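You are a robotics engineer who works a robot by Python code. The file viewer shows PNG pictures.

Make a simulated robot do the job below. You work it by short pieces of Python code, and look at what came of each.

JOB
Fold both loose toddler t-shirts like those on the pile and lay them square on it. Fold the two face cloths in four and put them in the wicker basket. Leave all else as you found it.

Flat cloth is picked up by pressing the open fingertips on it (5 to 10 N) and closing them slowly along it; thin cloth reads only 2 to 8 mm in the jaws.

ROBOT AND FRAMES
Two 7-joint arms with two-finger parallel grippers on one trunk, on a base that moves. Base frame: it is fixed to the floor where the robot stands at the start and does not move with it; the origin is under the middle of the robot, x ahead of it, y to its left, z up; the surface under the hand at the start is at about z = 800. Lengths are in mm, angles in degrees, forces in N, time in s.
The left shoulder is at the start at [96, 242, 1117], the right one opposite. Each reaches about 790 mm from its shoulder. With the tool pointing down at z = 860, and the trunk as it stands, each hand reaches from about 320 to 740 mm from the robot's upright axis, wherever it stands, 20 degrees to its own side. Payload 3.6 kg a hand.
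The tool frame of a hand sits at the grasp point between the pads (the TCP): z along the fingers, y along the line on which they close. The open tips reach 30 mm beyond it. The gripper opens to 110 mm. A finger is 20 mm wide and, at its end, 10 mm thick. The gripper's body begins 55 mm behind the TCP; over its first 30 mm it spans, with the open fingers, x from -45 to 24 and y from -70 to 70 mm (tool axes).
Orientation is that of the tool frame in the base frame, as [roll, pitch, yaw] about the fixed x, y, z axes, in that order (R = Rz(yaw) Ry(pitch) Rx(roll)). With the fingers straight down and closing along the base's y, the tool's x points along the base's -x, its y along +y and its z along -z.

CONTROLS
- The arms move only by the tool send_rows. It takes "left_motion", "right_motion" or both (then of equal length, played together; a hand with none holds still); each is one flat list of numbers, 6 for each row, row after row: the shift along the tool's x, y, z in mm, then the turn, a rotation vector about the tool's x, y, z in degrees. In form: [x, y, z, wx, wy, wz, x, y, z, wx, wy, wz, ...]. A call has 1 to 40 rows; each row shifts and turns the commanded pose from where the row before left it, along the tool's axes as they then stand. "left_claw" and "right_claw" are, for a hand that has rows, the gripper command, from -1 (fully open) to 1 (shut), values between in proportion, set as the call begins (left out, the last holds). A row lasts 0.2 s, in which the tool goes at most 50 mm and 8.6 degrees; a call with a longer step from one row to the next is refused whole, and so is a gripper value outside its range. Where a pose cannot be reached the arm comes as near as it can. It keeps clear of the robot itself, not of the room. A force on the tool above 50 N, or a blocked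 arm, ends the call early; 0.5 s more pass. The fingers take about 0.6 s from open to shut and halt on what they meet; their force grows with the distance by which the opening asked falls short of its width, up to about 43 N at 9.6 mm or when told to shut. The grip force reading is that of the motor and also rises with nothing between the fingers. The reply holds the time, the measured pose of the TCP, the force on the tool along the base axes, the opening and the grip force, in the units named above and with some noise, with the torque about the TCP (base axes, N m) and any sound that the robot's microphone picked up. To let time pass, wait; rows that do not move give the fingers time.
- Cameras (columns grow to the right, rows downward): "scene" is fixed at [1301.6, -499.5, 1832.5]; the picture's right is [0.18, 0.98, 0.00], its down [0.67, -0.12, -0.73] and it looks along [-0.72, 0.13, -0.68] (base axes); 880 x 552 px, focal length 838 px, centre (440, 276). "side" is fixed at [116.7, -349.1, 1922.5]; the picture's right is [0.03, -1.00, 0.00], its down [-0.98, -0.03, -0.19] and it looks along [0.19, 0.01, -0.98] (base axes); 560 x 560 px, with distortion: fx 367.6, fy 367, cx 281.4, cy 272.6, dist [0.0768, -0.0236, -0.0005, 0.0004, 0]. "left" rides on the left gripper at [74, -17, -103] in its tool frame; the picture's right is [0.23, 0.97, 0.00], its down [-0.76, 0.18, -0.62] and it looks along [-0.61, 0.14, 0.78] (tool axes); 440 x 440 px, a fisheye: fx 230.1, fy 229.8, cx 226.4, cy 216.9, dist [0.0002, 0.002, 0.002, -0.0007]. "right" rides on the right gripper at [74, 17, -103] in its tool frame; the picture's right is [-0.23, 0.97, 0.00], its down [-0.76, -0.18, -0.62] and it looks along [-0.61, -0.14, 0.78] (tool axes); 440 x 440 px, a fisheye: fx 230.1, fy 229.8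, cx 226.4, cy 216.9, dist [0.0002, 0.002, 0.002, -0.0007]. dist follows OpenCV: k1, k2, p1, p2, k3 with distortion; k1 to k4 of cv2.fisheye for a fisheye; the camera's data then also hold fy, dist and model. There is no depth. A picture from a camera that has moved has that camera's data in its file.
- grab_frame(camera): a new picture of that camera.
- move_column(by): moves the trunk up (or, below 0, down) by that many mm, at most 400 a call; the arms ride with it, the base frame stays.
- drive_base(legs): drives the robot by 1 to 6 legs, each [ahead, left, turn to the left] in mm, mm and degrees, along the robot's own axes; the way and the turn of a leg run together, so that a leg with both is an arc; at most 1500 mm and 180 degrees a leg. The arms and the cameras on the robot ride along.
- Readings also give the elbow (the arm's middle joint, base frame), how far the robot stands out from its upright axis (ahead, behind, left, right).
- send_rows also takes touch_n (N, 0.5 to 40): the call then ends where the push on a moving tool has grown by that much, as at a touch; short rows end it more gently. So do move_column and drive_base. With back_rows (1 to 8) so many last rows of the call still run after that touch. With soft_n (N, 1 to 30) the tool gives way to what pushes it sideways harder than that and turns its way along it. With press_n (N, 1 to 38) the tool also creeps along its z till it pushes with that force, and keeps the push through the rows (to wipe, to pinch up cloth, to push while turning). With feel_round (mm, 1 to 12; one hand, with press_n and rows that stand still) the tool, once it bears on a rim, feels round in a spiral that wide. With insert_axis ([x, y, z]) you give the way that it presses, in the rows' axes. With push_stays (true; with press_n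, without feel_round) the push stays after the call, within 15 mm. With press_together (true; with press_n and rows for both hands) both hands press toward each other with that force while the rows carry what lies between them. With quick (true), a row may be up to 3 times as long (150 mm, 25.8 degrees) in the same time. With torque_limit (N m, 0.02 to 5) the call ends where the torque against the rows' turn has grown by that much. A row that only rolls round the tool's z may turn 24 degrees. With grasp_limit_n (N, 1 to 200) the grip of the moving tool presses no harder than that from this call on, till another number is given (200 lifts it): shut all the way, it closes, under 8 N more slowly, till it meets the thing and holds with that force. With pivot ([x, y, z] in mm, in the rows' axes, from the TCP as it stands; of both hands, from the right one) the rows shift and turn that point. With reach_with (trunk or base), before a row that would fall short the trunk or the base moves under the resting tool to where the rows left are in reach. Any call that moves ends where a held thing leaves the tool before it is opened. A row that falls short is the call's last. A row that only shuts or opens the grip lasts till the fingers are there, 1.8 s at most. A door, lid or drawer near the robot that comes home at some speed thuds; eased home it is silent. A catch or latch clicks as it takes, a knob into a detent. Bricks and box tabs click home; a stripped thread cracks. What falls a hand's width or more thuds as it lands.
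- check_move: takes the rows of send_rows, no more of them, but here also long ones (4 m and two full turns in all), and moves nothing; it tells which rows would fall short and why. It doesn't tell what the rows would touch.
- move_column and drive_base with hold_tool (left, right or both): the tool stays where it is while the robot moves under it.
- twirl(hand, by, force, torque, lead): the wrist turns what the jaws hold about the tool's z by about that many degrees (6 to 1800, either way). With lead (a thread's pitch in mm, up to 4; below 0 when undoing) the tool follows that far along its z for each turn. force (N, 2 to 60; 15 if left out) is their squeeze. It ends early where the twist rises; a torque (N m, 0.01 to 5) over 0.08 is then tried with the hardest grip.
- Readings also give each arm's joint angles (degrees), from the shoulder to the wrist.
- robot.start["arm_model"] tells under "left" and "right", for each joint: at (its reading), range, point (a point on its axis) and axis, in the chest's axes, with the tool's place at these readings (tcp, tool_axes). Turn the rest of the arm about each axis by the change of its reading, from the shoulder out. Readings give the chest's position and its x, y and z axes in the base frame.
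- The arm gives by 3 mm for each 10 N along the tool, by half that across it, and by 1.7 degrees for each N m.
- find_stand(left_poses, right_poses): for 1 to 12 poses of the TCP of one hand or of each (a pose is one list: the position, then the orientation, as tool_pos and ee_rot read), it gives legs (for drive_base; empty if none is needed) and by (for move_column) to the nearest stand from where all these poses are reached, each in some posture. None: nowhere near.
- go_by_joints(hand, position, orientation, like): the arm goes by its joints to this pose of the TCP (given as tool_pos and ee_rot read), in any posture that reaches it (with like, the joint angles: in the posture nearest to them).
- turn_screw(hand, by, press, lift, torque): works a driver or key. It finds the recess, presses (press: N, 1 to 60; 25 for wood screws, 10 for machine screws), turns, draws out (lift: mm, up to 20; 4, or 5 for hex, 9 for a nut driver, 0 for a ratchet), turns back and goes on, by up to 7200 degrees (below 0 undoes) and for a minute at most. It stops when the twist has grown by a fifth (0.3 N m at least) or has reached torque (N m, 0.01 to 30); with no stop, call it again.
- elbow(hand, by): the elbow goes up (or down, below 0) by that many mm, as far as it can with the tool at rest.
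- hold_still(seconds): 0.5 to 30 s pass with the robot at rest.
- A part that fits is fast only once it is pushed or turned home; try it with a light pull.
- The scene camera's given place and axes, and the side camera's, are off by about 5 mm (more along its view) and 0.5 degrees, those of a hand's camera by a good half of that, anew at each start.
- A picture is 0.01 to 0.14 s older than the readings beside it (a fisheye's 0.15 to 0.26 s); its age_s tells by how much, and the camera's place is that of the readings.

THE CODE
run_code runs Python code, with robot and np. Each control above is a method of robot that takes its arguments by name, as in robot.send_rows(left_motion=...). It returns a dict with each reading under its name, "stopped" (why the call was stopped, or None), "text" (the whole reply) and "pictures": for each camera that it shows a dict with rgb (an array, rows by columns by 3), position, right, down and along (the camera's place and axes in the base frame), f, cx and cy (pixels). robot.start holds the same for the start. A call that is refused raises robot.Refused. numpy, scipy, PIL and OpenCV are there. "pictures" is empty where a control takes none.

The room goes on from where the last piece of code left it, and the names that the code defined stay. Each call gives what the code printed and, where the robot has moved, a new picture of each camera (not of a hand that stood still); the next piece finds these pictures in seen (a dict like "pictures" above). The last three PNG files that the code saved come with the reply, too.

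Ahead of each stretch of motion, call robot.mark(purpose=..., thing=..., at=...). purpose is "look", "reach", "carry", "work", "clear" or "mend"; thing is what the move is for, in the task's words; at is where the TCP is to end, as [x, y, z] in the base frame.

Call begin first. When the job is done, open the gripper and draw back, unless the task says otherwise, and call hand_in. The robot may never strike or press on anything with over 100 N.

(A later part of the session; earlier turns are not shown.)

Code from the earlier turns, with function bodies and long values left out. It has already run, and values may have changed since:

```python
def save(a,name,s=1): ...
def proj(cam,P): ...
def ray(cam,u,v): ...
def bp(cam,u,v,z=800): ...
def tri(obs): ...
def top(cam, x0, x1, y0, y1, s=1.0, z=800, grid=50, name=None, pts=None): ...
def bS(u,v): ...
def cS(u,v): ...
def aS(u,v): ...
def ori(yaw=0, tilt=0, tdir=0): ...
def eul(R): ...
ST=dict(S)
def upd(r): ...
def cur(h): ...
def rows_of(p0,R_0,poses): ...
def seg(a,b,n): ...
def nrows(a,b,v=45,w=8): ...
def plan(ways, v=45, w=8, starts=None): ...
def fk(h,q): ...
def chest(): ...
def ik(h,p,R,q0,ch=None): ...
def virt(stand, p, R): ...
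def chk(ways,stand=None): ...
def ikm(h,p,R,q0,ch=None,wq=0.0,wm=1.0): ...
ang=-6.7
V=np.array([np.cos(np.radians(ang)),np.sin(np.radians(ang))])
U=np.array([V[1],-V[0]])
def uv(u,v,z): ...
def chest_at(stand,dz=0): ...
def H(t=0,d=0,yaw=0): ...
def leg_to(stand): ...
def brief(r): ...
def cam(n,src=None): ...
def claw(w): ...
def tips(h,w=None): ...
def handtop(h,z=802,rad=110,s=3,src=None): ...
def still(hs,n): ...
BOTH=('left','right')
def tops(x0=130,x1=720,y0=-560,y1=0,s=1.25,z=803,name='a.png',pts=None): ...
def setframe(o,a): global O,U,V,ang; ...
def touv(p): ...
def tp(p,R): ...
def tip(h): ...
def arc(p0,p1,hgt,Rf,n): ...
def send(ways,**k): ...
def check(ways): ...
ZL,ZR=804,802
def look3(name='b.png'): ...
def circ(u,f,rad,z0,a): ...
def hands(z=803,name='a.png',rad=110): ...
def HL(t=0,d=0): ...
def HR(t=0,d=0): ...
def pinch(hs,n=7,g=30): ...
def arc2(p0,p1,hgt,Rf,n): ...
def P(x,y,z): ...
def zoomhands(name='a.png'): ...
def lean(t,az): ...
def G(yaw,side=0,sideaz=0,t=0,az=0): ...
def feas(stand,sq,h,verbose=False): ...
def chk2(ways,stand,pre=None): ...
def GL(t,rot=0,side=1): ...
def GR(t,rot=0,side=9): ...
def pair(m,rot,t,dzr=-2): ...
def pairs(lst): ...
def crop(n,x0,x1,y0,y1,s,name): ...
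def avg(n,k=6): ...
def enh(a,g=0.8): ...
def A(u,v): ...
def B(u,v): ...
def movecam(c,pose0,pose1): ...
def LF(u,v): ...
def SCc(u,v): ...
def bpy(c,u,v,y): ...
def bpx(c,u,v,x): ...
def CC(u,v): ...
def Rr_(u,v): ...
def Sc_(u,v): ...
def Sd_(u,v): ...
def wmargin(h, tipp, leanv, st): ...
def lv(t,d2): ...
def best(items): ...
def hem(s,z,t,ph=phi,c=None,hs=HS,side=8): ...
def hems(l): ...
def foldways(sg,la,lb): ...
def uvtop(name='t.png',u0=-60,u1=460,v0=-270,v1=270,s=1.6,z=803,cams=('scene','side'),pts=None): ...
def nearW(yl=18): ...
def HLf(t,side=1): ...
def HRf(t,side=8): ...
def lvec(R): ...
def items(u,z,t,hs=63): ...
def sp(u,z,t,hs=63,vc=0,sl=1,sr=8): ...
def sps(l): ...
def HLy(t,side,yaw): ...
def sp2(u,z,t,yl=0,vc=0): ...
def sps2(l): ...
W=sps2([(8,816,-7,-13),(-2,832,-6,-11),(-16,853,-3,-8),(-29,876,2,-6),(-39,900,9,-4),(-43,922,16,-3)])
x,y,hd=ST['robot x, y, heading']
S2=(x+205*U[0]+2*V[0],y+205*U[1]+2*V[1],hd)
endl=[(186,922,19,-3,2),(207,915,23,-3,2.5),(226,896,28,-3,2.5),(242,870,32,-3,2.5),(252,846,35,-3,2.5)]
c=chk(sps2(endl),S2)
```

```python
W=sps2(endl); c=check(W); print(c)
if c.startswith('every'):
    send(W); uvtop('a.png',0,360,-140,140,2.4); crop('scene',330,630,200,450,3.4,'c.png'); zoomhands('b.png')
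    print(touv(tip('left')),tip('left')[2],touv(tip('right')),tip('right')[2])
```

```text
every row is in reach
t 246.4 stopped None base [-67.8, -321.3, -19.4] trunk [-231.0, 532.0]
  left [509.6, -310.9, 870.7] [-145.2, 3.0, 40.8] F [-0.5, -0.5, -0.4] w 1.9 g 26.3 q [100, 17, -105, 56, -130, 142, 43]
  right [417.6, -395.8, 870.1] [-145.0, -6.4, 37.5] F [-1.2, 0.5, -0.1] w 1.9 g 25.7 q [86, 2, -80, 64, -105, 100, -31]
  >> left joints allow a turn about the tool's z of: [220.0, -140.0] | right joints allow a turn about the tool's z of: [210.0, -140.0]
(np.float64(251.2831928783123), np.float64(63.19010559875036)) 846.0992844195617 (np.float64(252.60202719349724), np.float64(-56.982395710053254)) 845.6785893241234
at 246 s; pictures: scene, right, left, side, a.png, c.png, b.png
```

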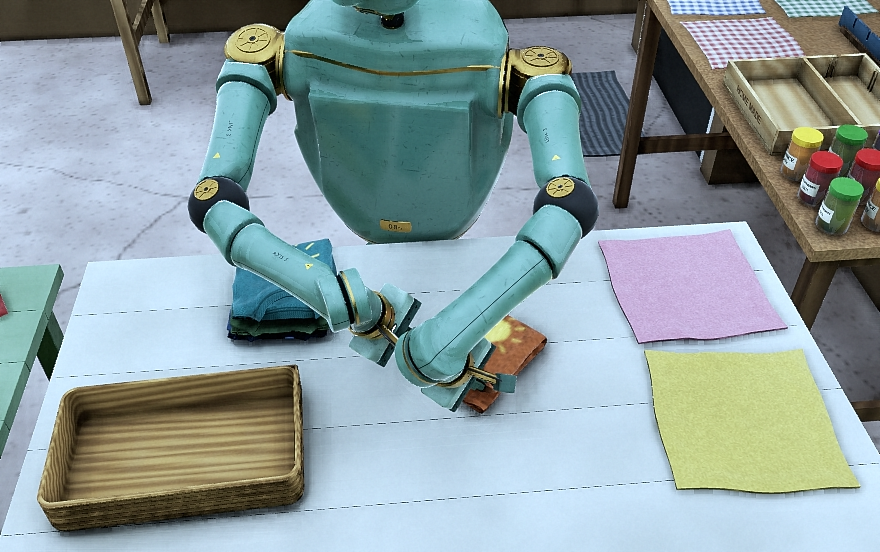

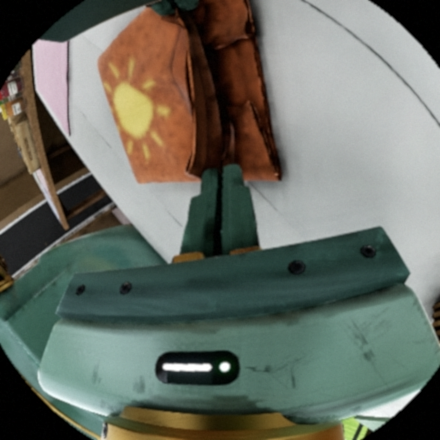

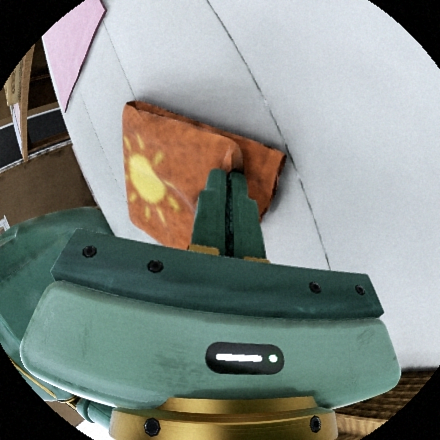

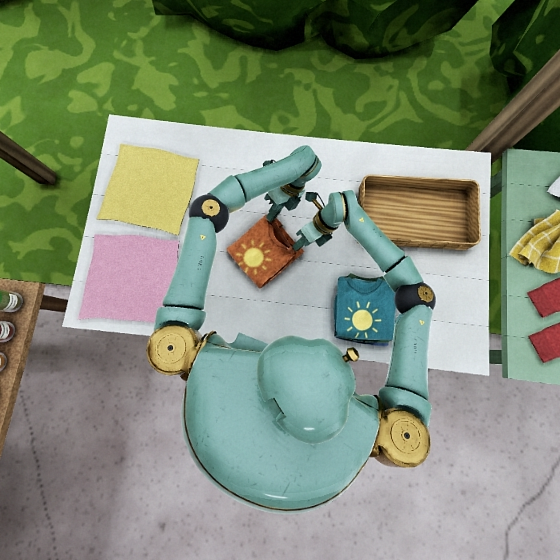

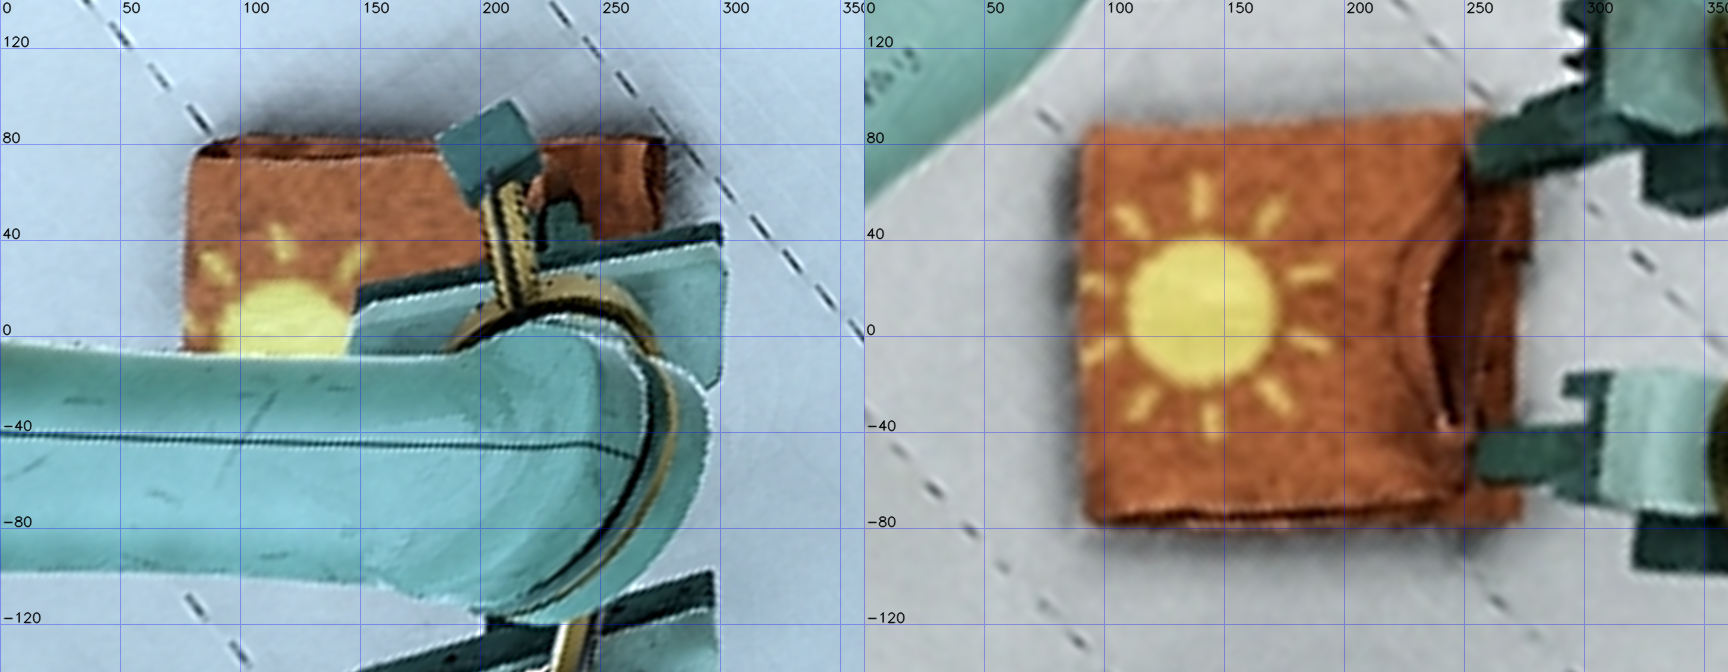

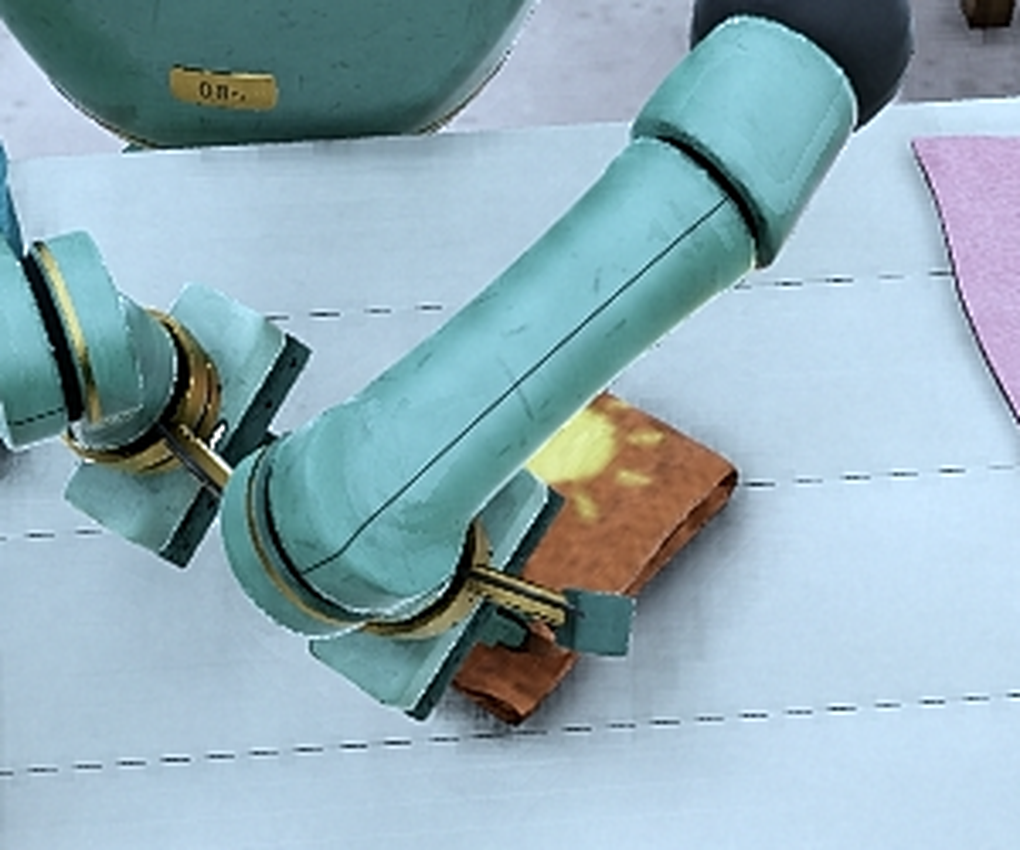

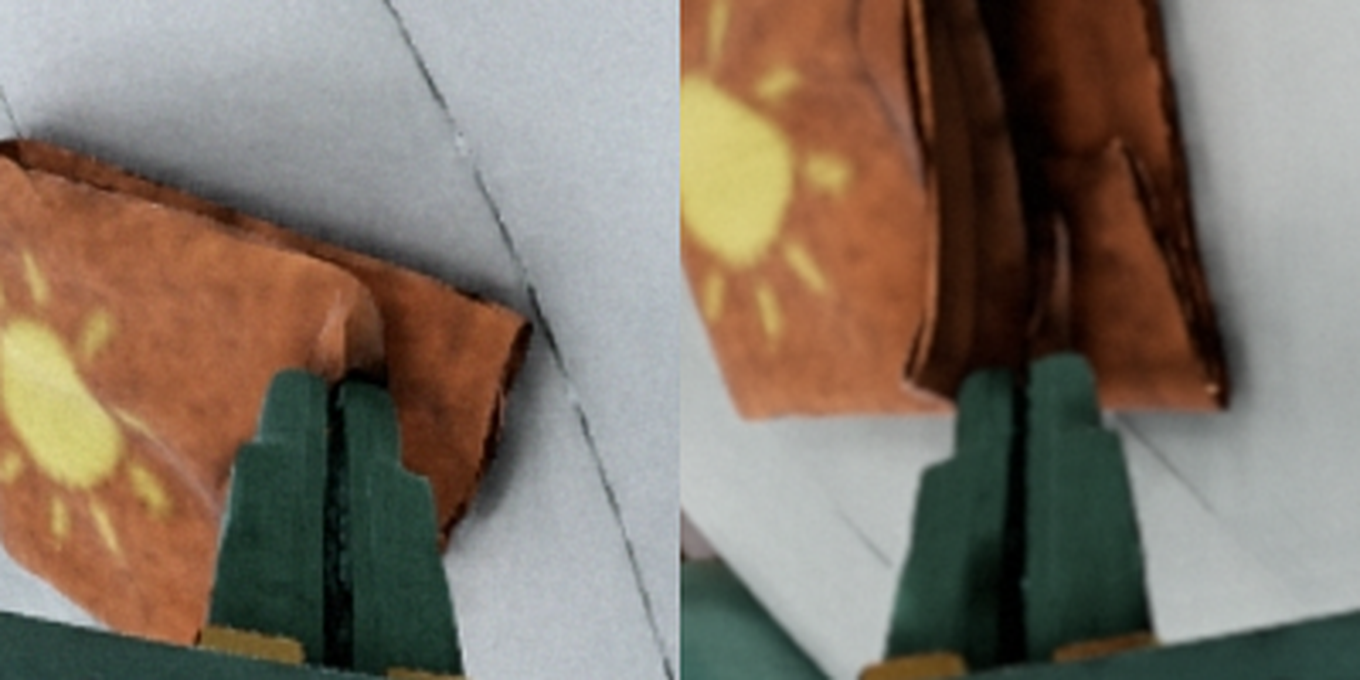

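```python
W1=sps2([(257,838,38,-3,2)])
W2=sps2([(262,838,38,-3,2),(275,841,38,-3,2),(289,849,35,-2,2)])
W3=sps2([(291,866,29,-1,2),(280,876,22,0,2),(266,872,16,0,2)])
c=check({h:W1[h]+W2[h]+W3[h] for h in W1}); print(c)
if c.startswith('every'):
    send(W1)
    robot.mark(purpose='clear',thing='orange t-shirt (shoulders)',at=W2['left'][-1][0].tolist())
    send(W2,left_claw=claw(22),right_claw=claw(22))
    robot.mark(purpose='reach',thing='folded orange t-shirt (neck end)',at=sp2(257,806,15)[0][0].tolist())
    send(W3,left_claw=claw(46),right_claw=claw(46))
    uvtop('a.png',50,330,-140,140,2.4,812); uvtop('c.png',160,330,-110,110,3.6,812,cams=('left','right'),pts=np.vstack([tips('left'),tips('right')])); zoomhands('b.png')
```

```text
every row is in reach
t 247.2 stopped None base [-67.8, -321.2, -19.4] trunk [-231.0, 532.0]
  left [514.4, -316.2, 861.6] [-142.1, 3.0, 40.6] F [-0.9, -1.0, -0.1] w 1.9 g 26.4 q [100, 12, -110, 47, -130, 144, 36]
  right [421.0, -400.9, 859.0] [-141.8, -6.2, 37.2] F [-1.1, 1.0, -0.3] w 1.9 g 25.4 q [85, 1, -80, 59, -103, 101, -35]
  >> left joints allow a turn about the tool's z of: [210.0, -150.0] | right joints allow a turn about the tool's z of: [210.0, -130.0]
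t 248.3 stopped None base [-67.8, -321.3, -19.4] trunk [-231.0, 532.0]
  left [534.5, -339.5, 873.6] [-144.6, 2.3, 41.5] F [-0.4, -0.1, -0.2] w 22.0 g 0.0 q [100, 4, -113, 33, -129, 145, 29]
  right [442.6, -426.0, 871.2] [-144.2, -6.7, 37.4] F [-1.2, 0.9, 0.4] w 21.7 g 0.1 q [88, 1, -81, 54, -103, 104, -41]
  >> left joints allow a turn about the tool's z of: [200.0, -150.0] | right joints allow a turn about the tool's z of: [220.0, -130.0]
t 249.4 stopped None base [-67.8, -321.3, -19.4] trunk [-231.0, 532.0]
  left [513.0, -315.7, 900.2] [-164.6, 1.3, 42.6] F [-0.6, -0.7, -0.4] w 45.9 g 0.2 q [99, 30, -90, 79, -131, 127, 66]
  right [418.9, -400.5, 898.4] [-164.2, -7.9, 40.3] F [-1.2, 0.4, -0.1] w 45.9 g 0.0 q [93, 3, -84, 77, -117, 99, -18]
  >> left joints allow a turn about the tool's z of: [240.0, -120.0] | right joints allow a turn about the tool's z of: [210.0, -150.0]
at 249 s; pictures: scene, right, left, side, a.png, c.png, b.png
```

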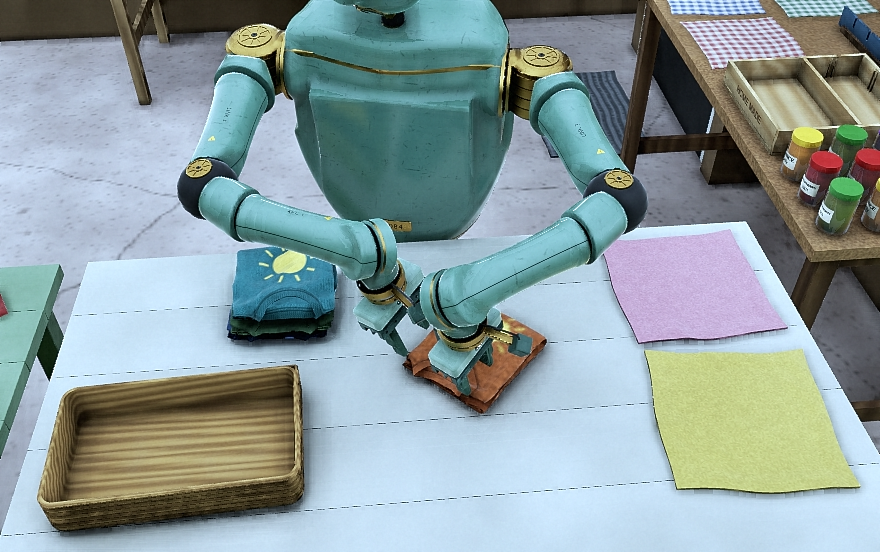

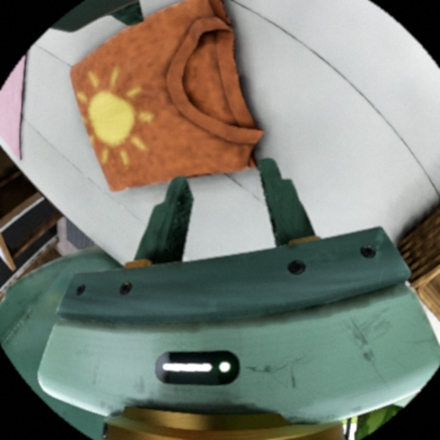

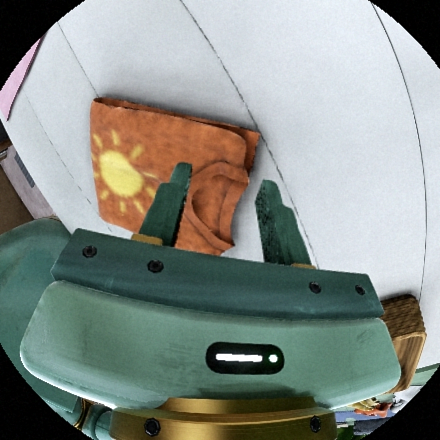

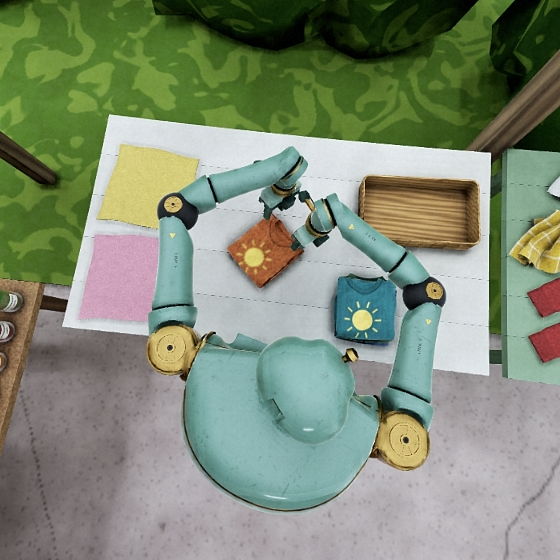

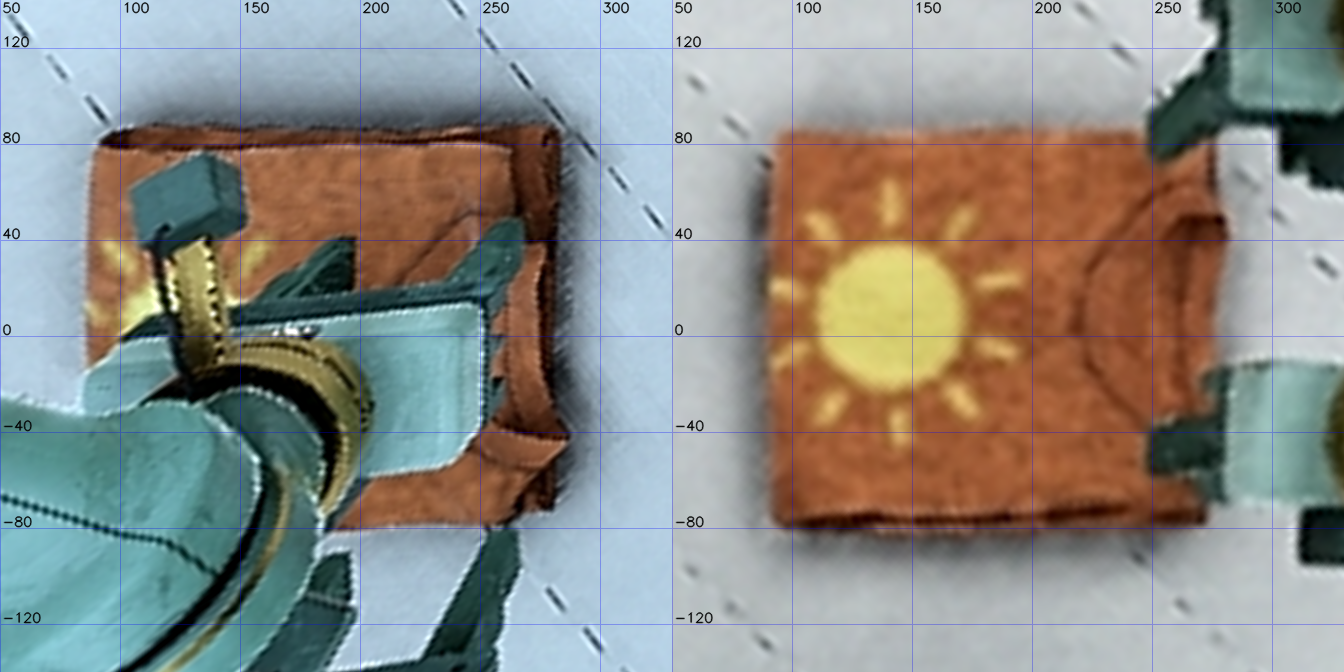

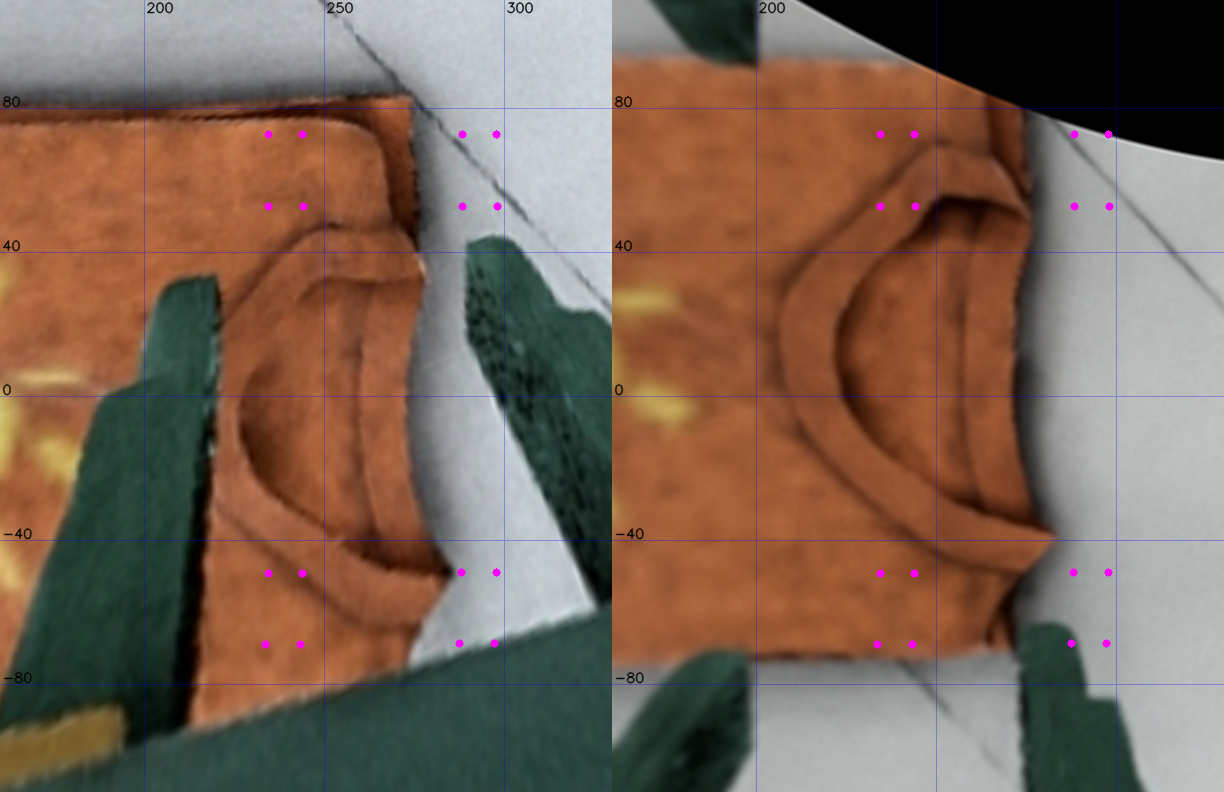

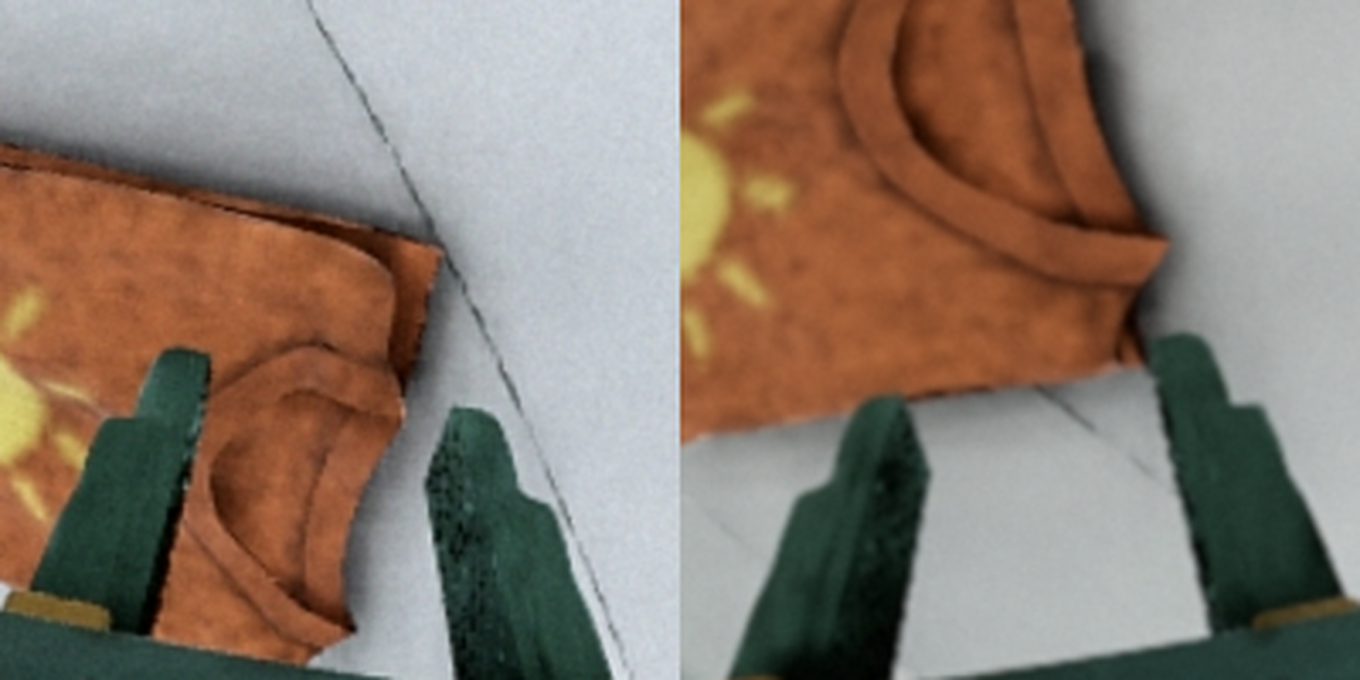

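```python
tops(100,380,-720,-460,3,858,'a.png')
tops(100,380,-720,-460,3,815,'b.png')
crop('scene',210,360,225,355,7,'c.png')
```

```text
at 249 s; pictures: a.png, b.png, c.png
```

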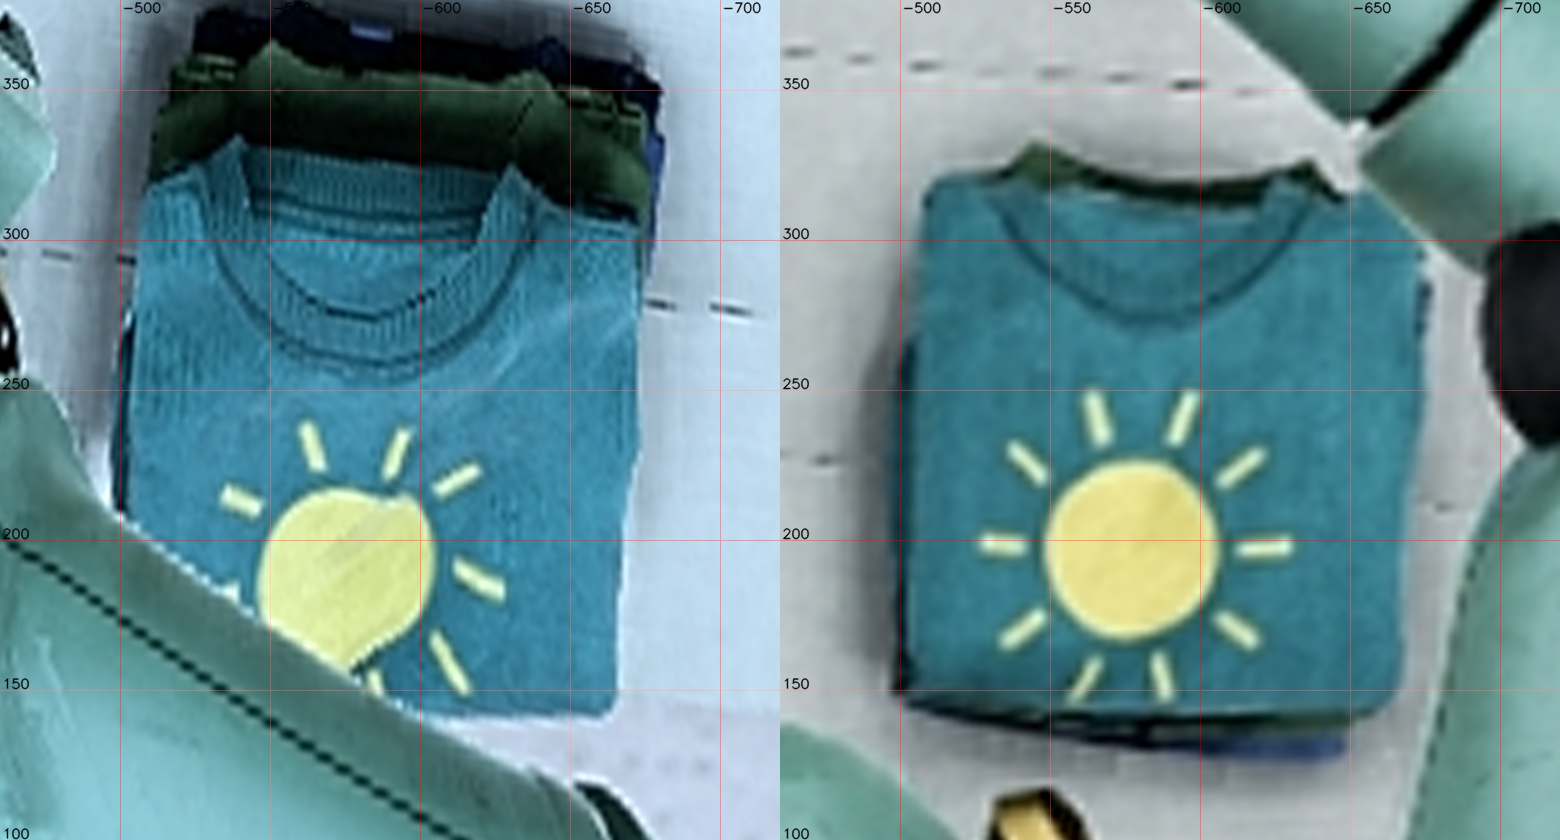

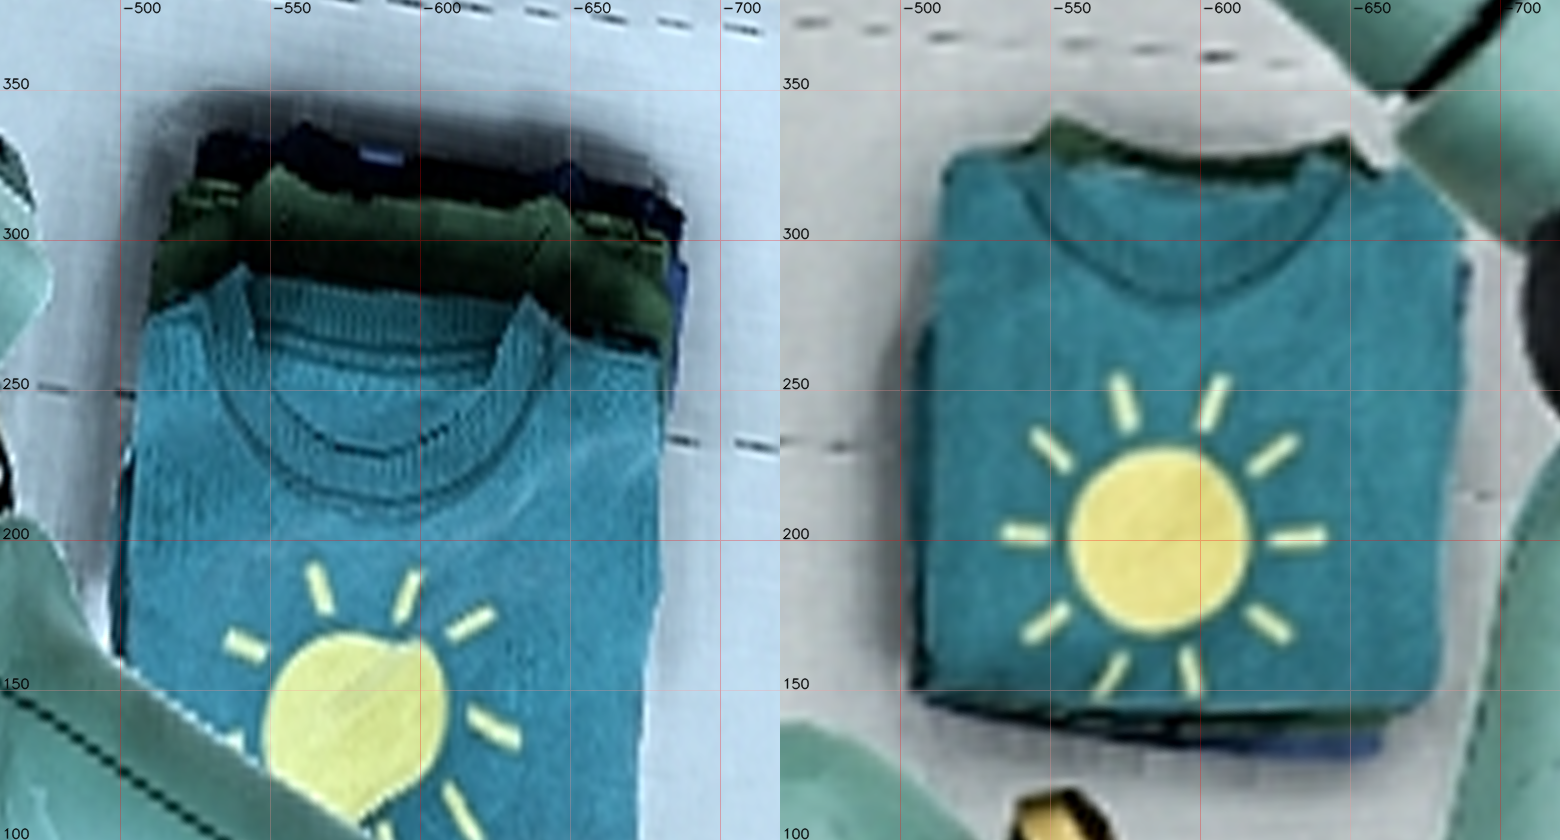

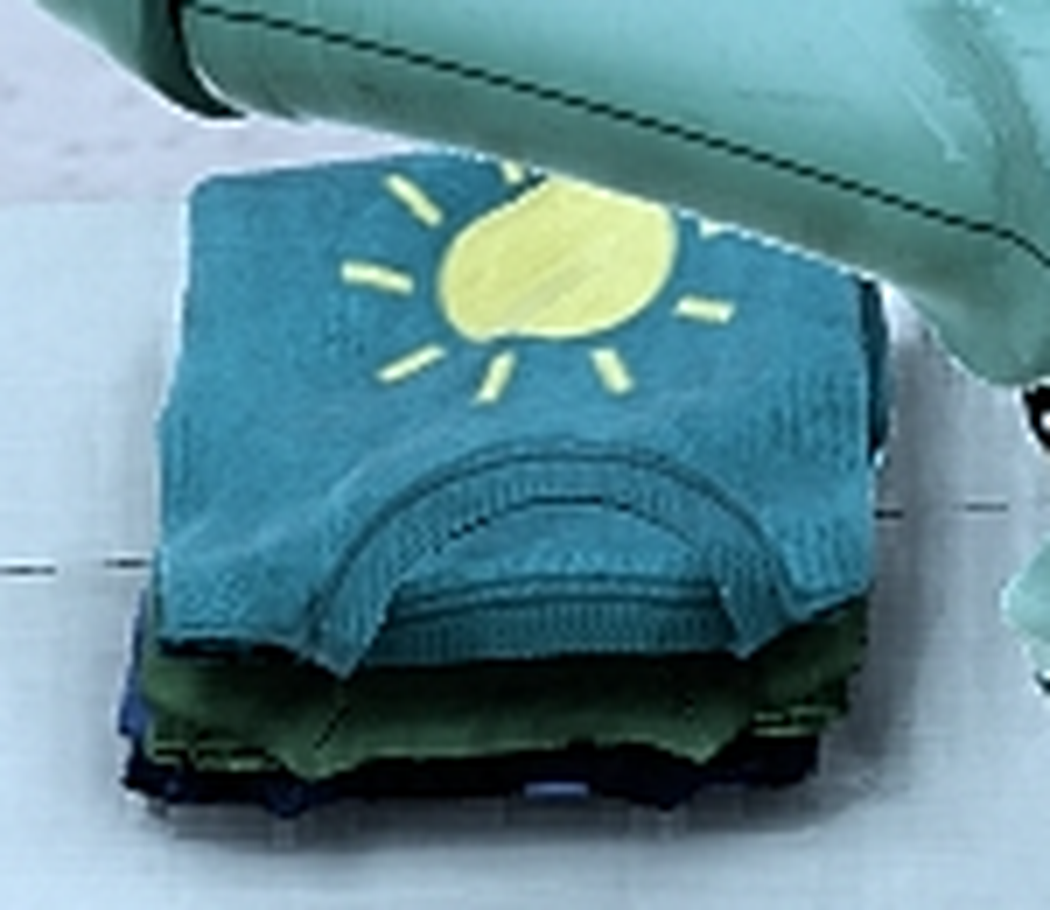

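```python
a=tp(uv(257.5,64,ZL+10),HLf(15,2)); b=tp(uv(256.5,-60,ZR+10.5),HRf(15,6))
kw=plan({'left':[tp(uv(259,64,840),HLf(15,2)),a],'right':[tp(uv(258,-60,838),HRf(15,6)),b]},v=[35,16])
print(robot.check_move(**kw)['text'])
brief(robot.send_rows(**kw))
brief(robot.send_rows(**still(BOTH,2),press_n=7))
print(touv(tip('left')),tip('left')[2],touv(tip('right')),tip('right')[2])
zoomhands('b.png')
```

```text
every row is in reach
t 250.5 stopped None base [-67.8, -321.3, -19.4] trunk [-231.0, 532.0]
  left [508.0, -307.2, 843.2] [-164.7, 1.8, 42.6] F [0.1, -0.2, 0.1] w 45.9 g 0.0 q [91, 31, -87, 79, -134, 122, 68]
  right [412.8, -393.5, 841.2] [-164.6, -5.6, 40.4] F [-0.6, 0.2, 0.6] w 45.9 g 0.0 q [88, 1, -87, 74, -119, 95, -18]
  >> left joints allow a turn about the tool's z of: [250.0, -120.0] | right joints allow a turn about the tool's z of: [210.0, -150.0]
t 251.2 stopped None base [-67.8, -321.3, -19.4] trunk [-231.0, 532.0]
  left [507.4, -307.1, 841.2] [-165.0, 1.7, 42.6] F [0.1, -1.1, 5.6] w 45.9 g 0.1 q [90, 31, -87, 79, -135, 122, 68]
  right [412.9, -392.2, 838.3] [-164.7, -5.7, 40.4] F [-0.1, -1.2, 3.6] w 45.9 g 0.1 q [88, 1, -87, 74, -120, 95, -18]
  >> left joints allow a turn about the tool's z of: [250.0, -120.0] | right joints allow a turn about the tool's z of: [210.0, -160.0]
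(np.float64(256.3797652646874), np.float64(64.06959718767214)) 812.234979485664 (np.float64(255.8810101409128), np.float64(-59.06478854170074)) 809.5063530464844
at 251 s; pictures: scene, right, left, side, b.png
```

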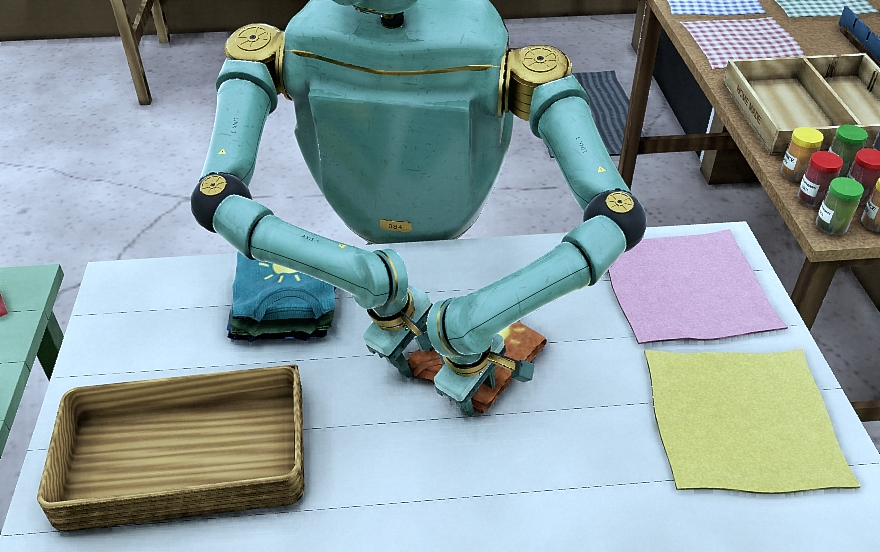

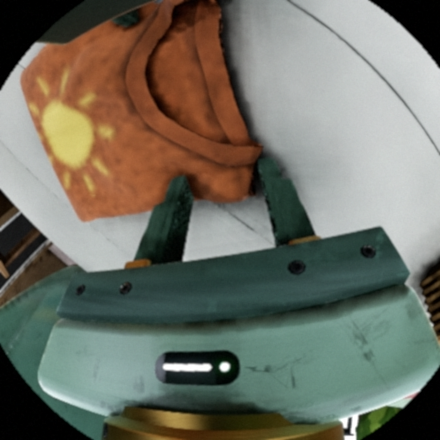

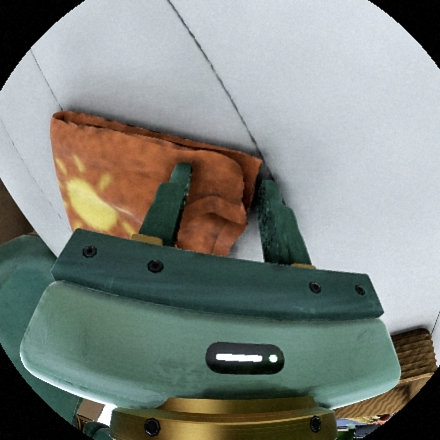

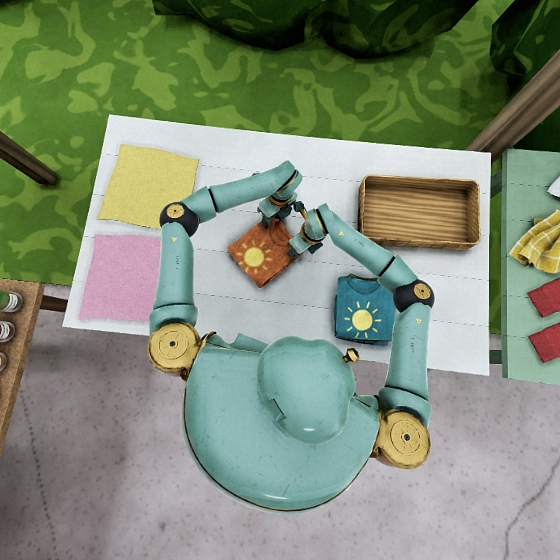

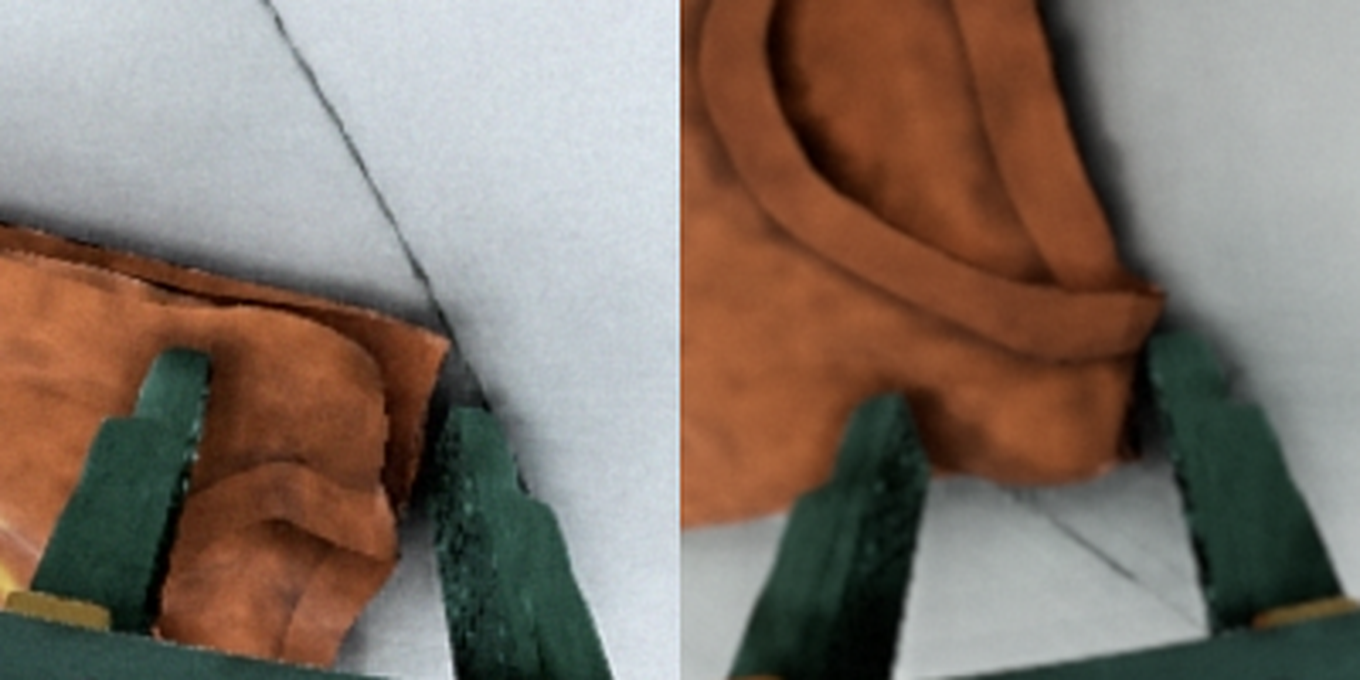

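```python
brief(robot.send_rows(**still(BOTH,3),press_n=7,left_claw=claw(30),right_claw=claw(30)))
zoomhands('a.png')
brief(robot.send_rows(**still(BOTH,5),press_n=7,grasp_limit_n=35,left_claw=1,right_claw=1))
print(touv(tip('left')),tip('left')[2],touv(tip('right')),tip('right')[2])
zoomhands('b.png'); uvtop('c.png',50,330,-140,140,2.4,812)
```

```text
t 252.6 stopped None base [-67.8, -321.3, -19.4] trunk [-231.0, 532.0]
  left [506.4, -306.4, 838.8] [-165.0, 1.7, 42.7] F [1.4, 0.2, 6.8] w 28.8 g 0.1 q [90, 32, -87, 80, -135, 121, 68]
  right [412.4, -391.8, 836.1] [-165.0, -5.5, 40.4] F [0.1, -1.9, 6.1] w 28.8 g 0.5 q [88, 0, -88, 74, -120, 95, -17]
  >> left joints allow a turn about the tool's z of: [250.0, -120.0] | right joints allow a turn about the tool's z of: [210.0, -160.0]
t 254.6 stopped None base [-67.8, -321.3, -19.4] trunk [-231.0, 532.0]
  left [505.2, -306.2, 840.8] [-164.6, 2.1, 42.9] F [-2.0, -0.4, 7.4] w 5.3 g 32.4 q [90, 31, -87, 79, -134, 122, 68]
  right [411.2, -389.8, 836.2] [-164.7, -5.8, 40.9] F [-2.1, 1.4, 8.2] w 5.9 g 36.3 q [88, 0, -88, 73, -119, 95, -18]
  >> left joints allow a turn about the tool's z of: [250.0, -120.0] | right joints allow a turn about the tool's z of: [210.0, -160.0]
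(np.float64(254.0404955543702), np.float64(62.80113207279587)) 811.8965626471202 (np.float64(252.93535451695573), np.float64(-58.73016778838722)) 807.4114129545593
at 255 s; pictures: scene, right, left, side, a.png, b.png, c.png
```

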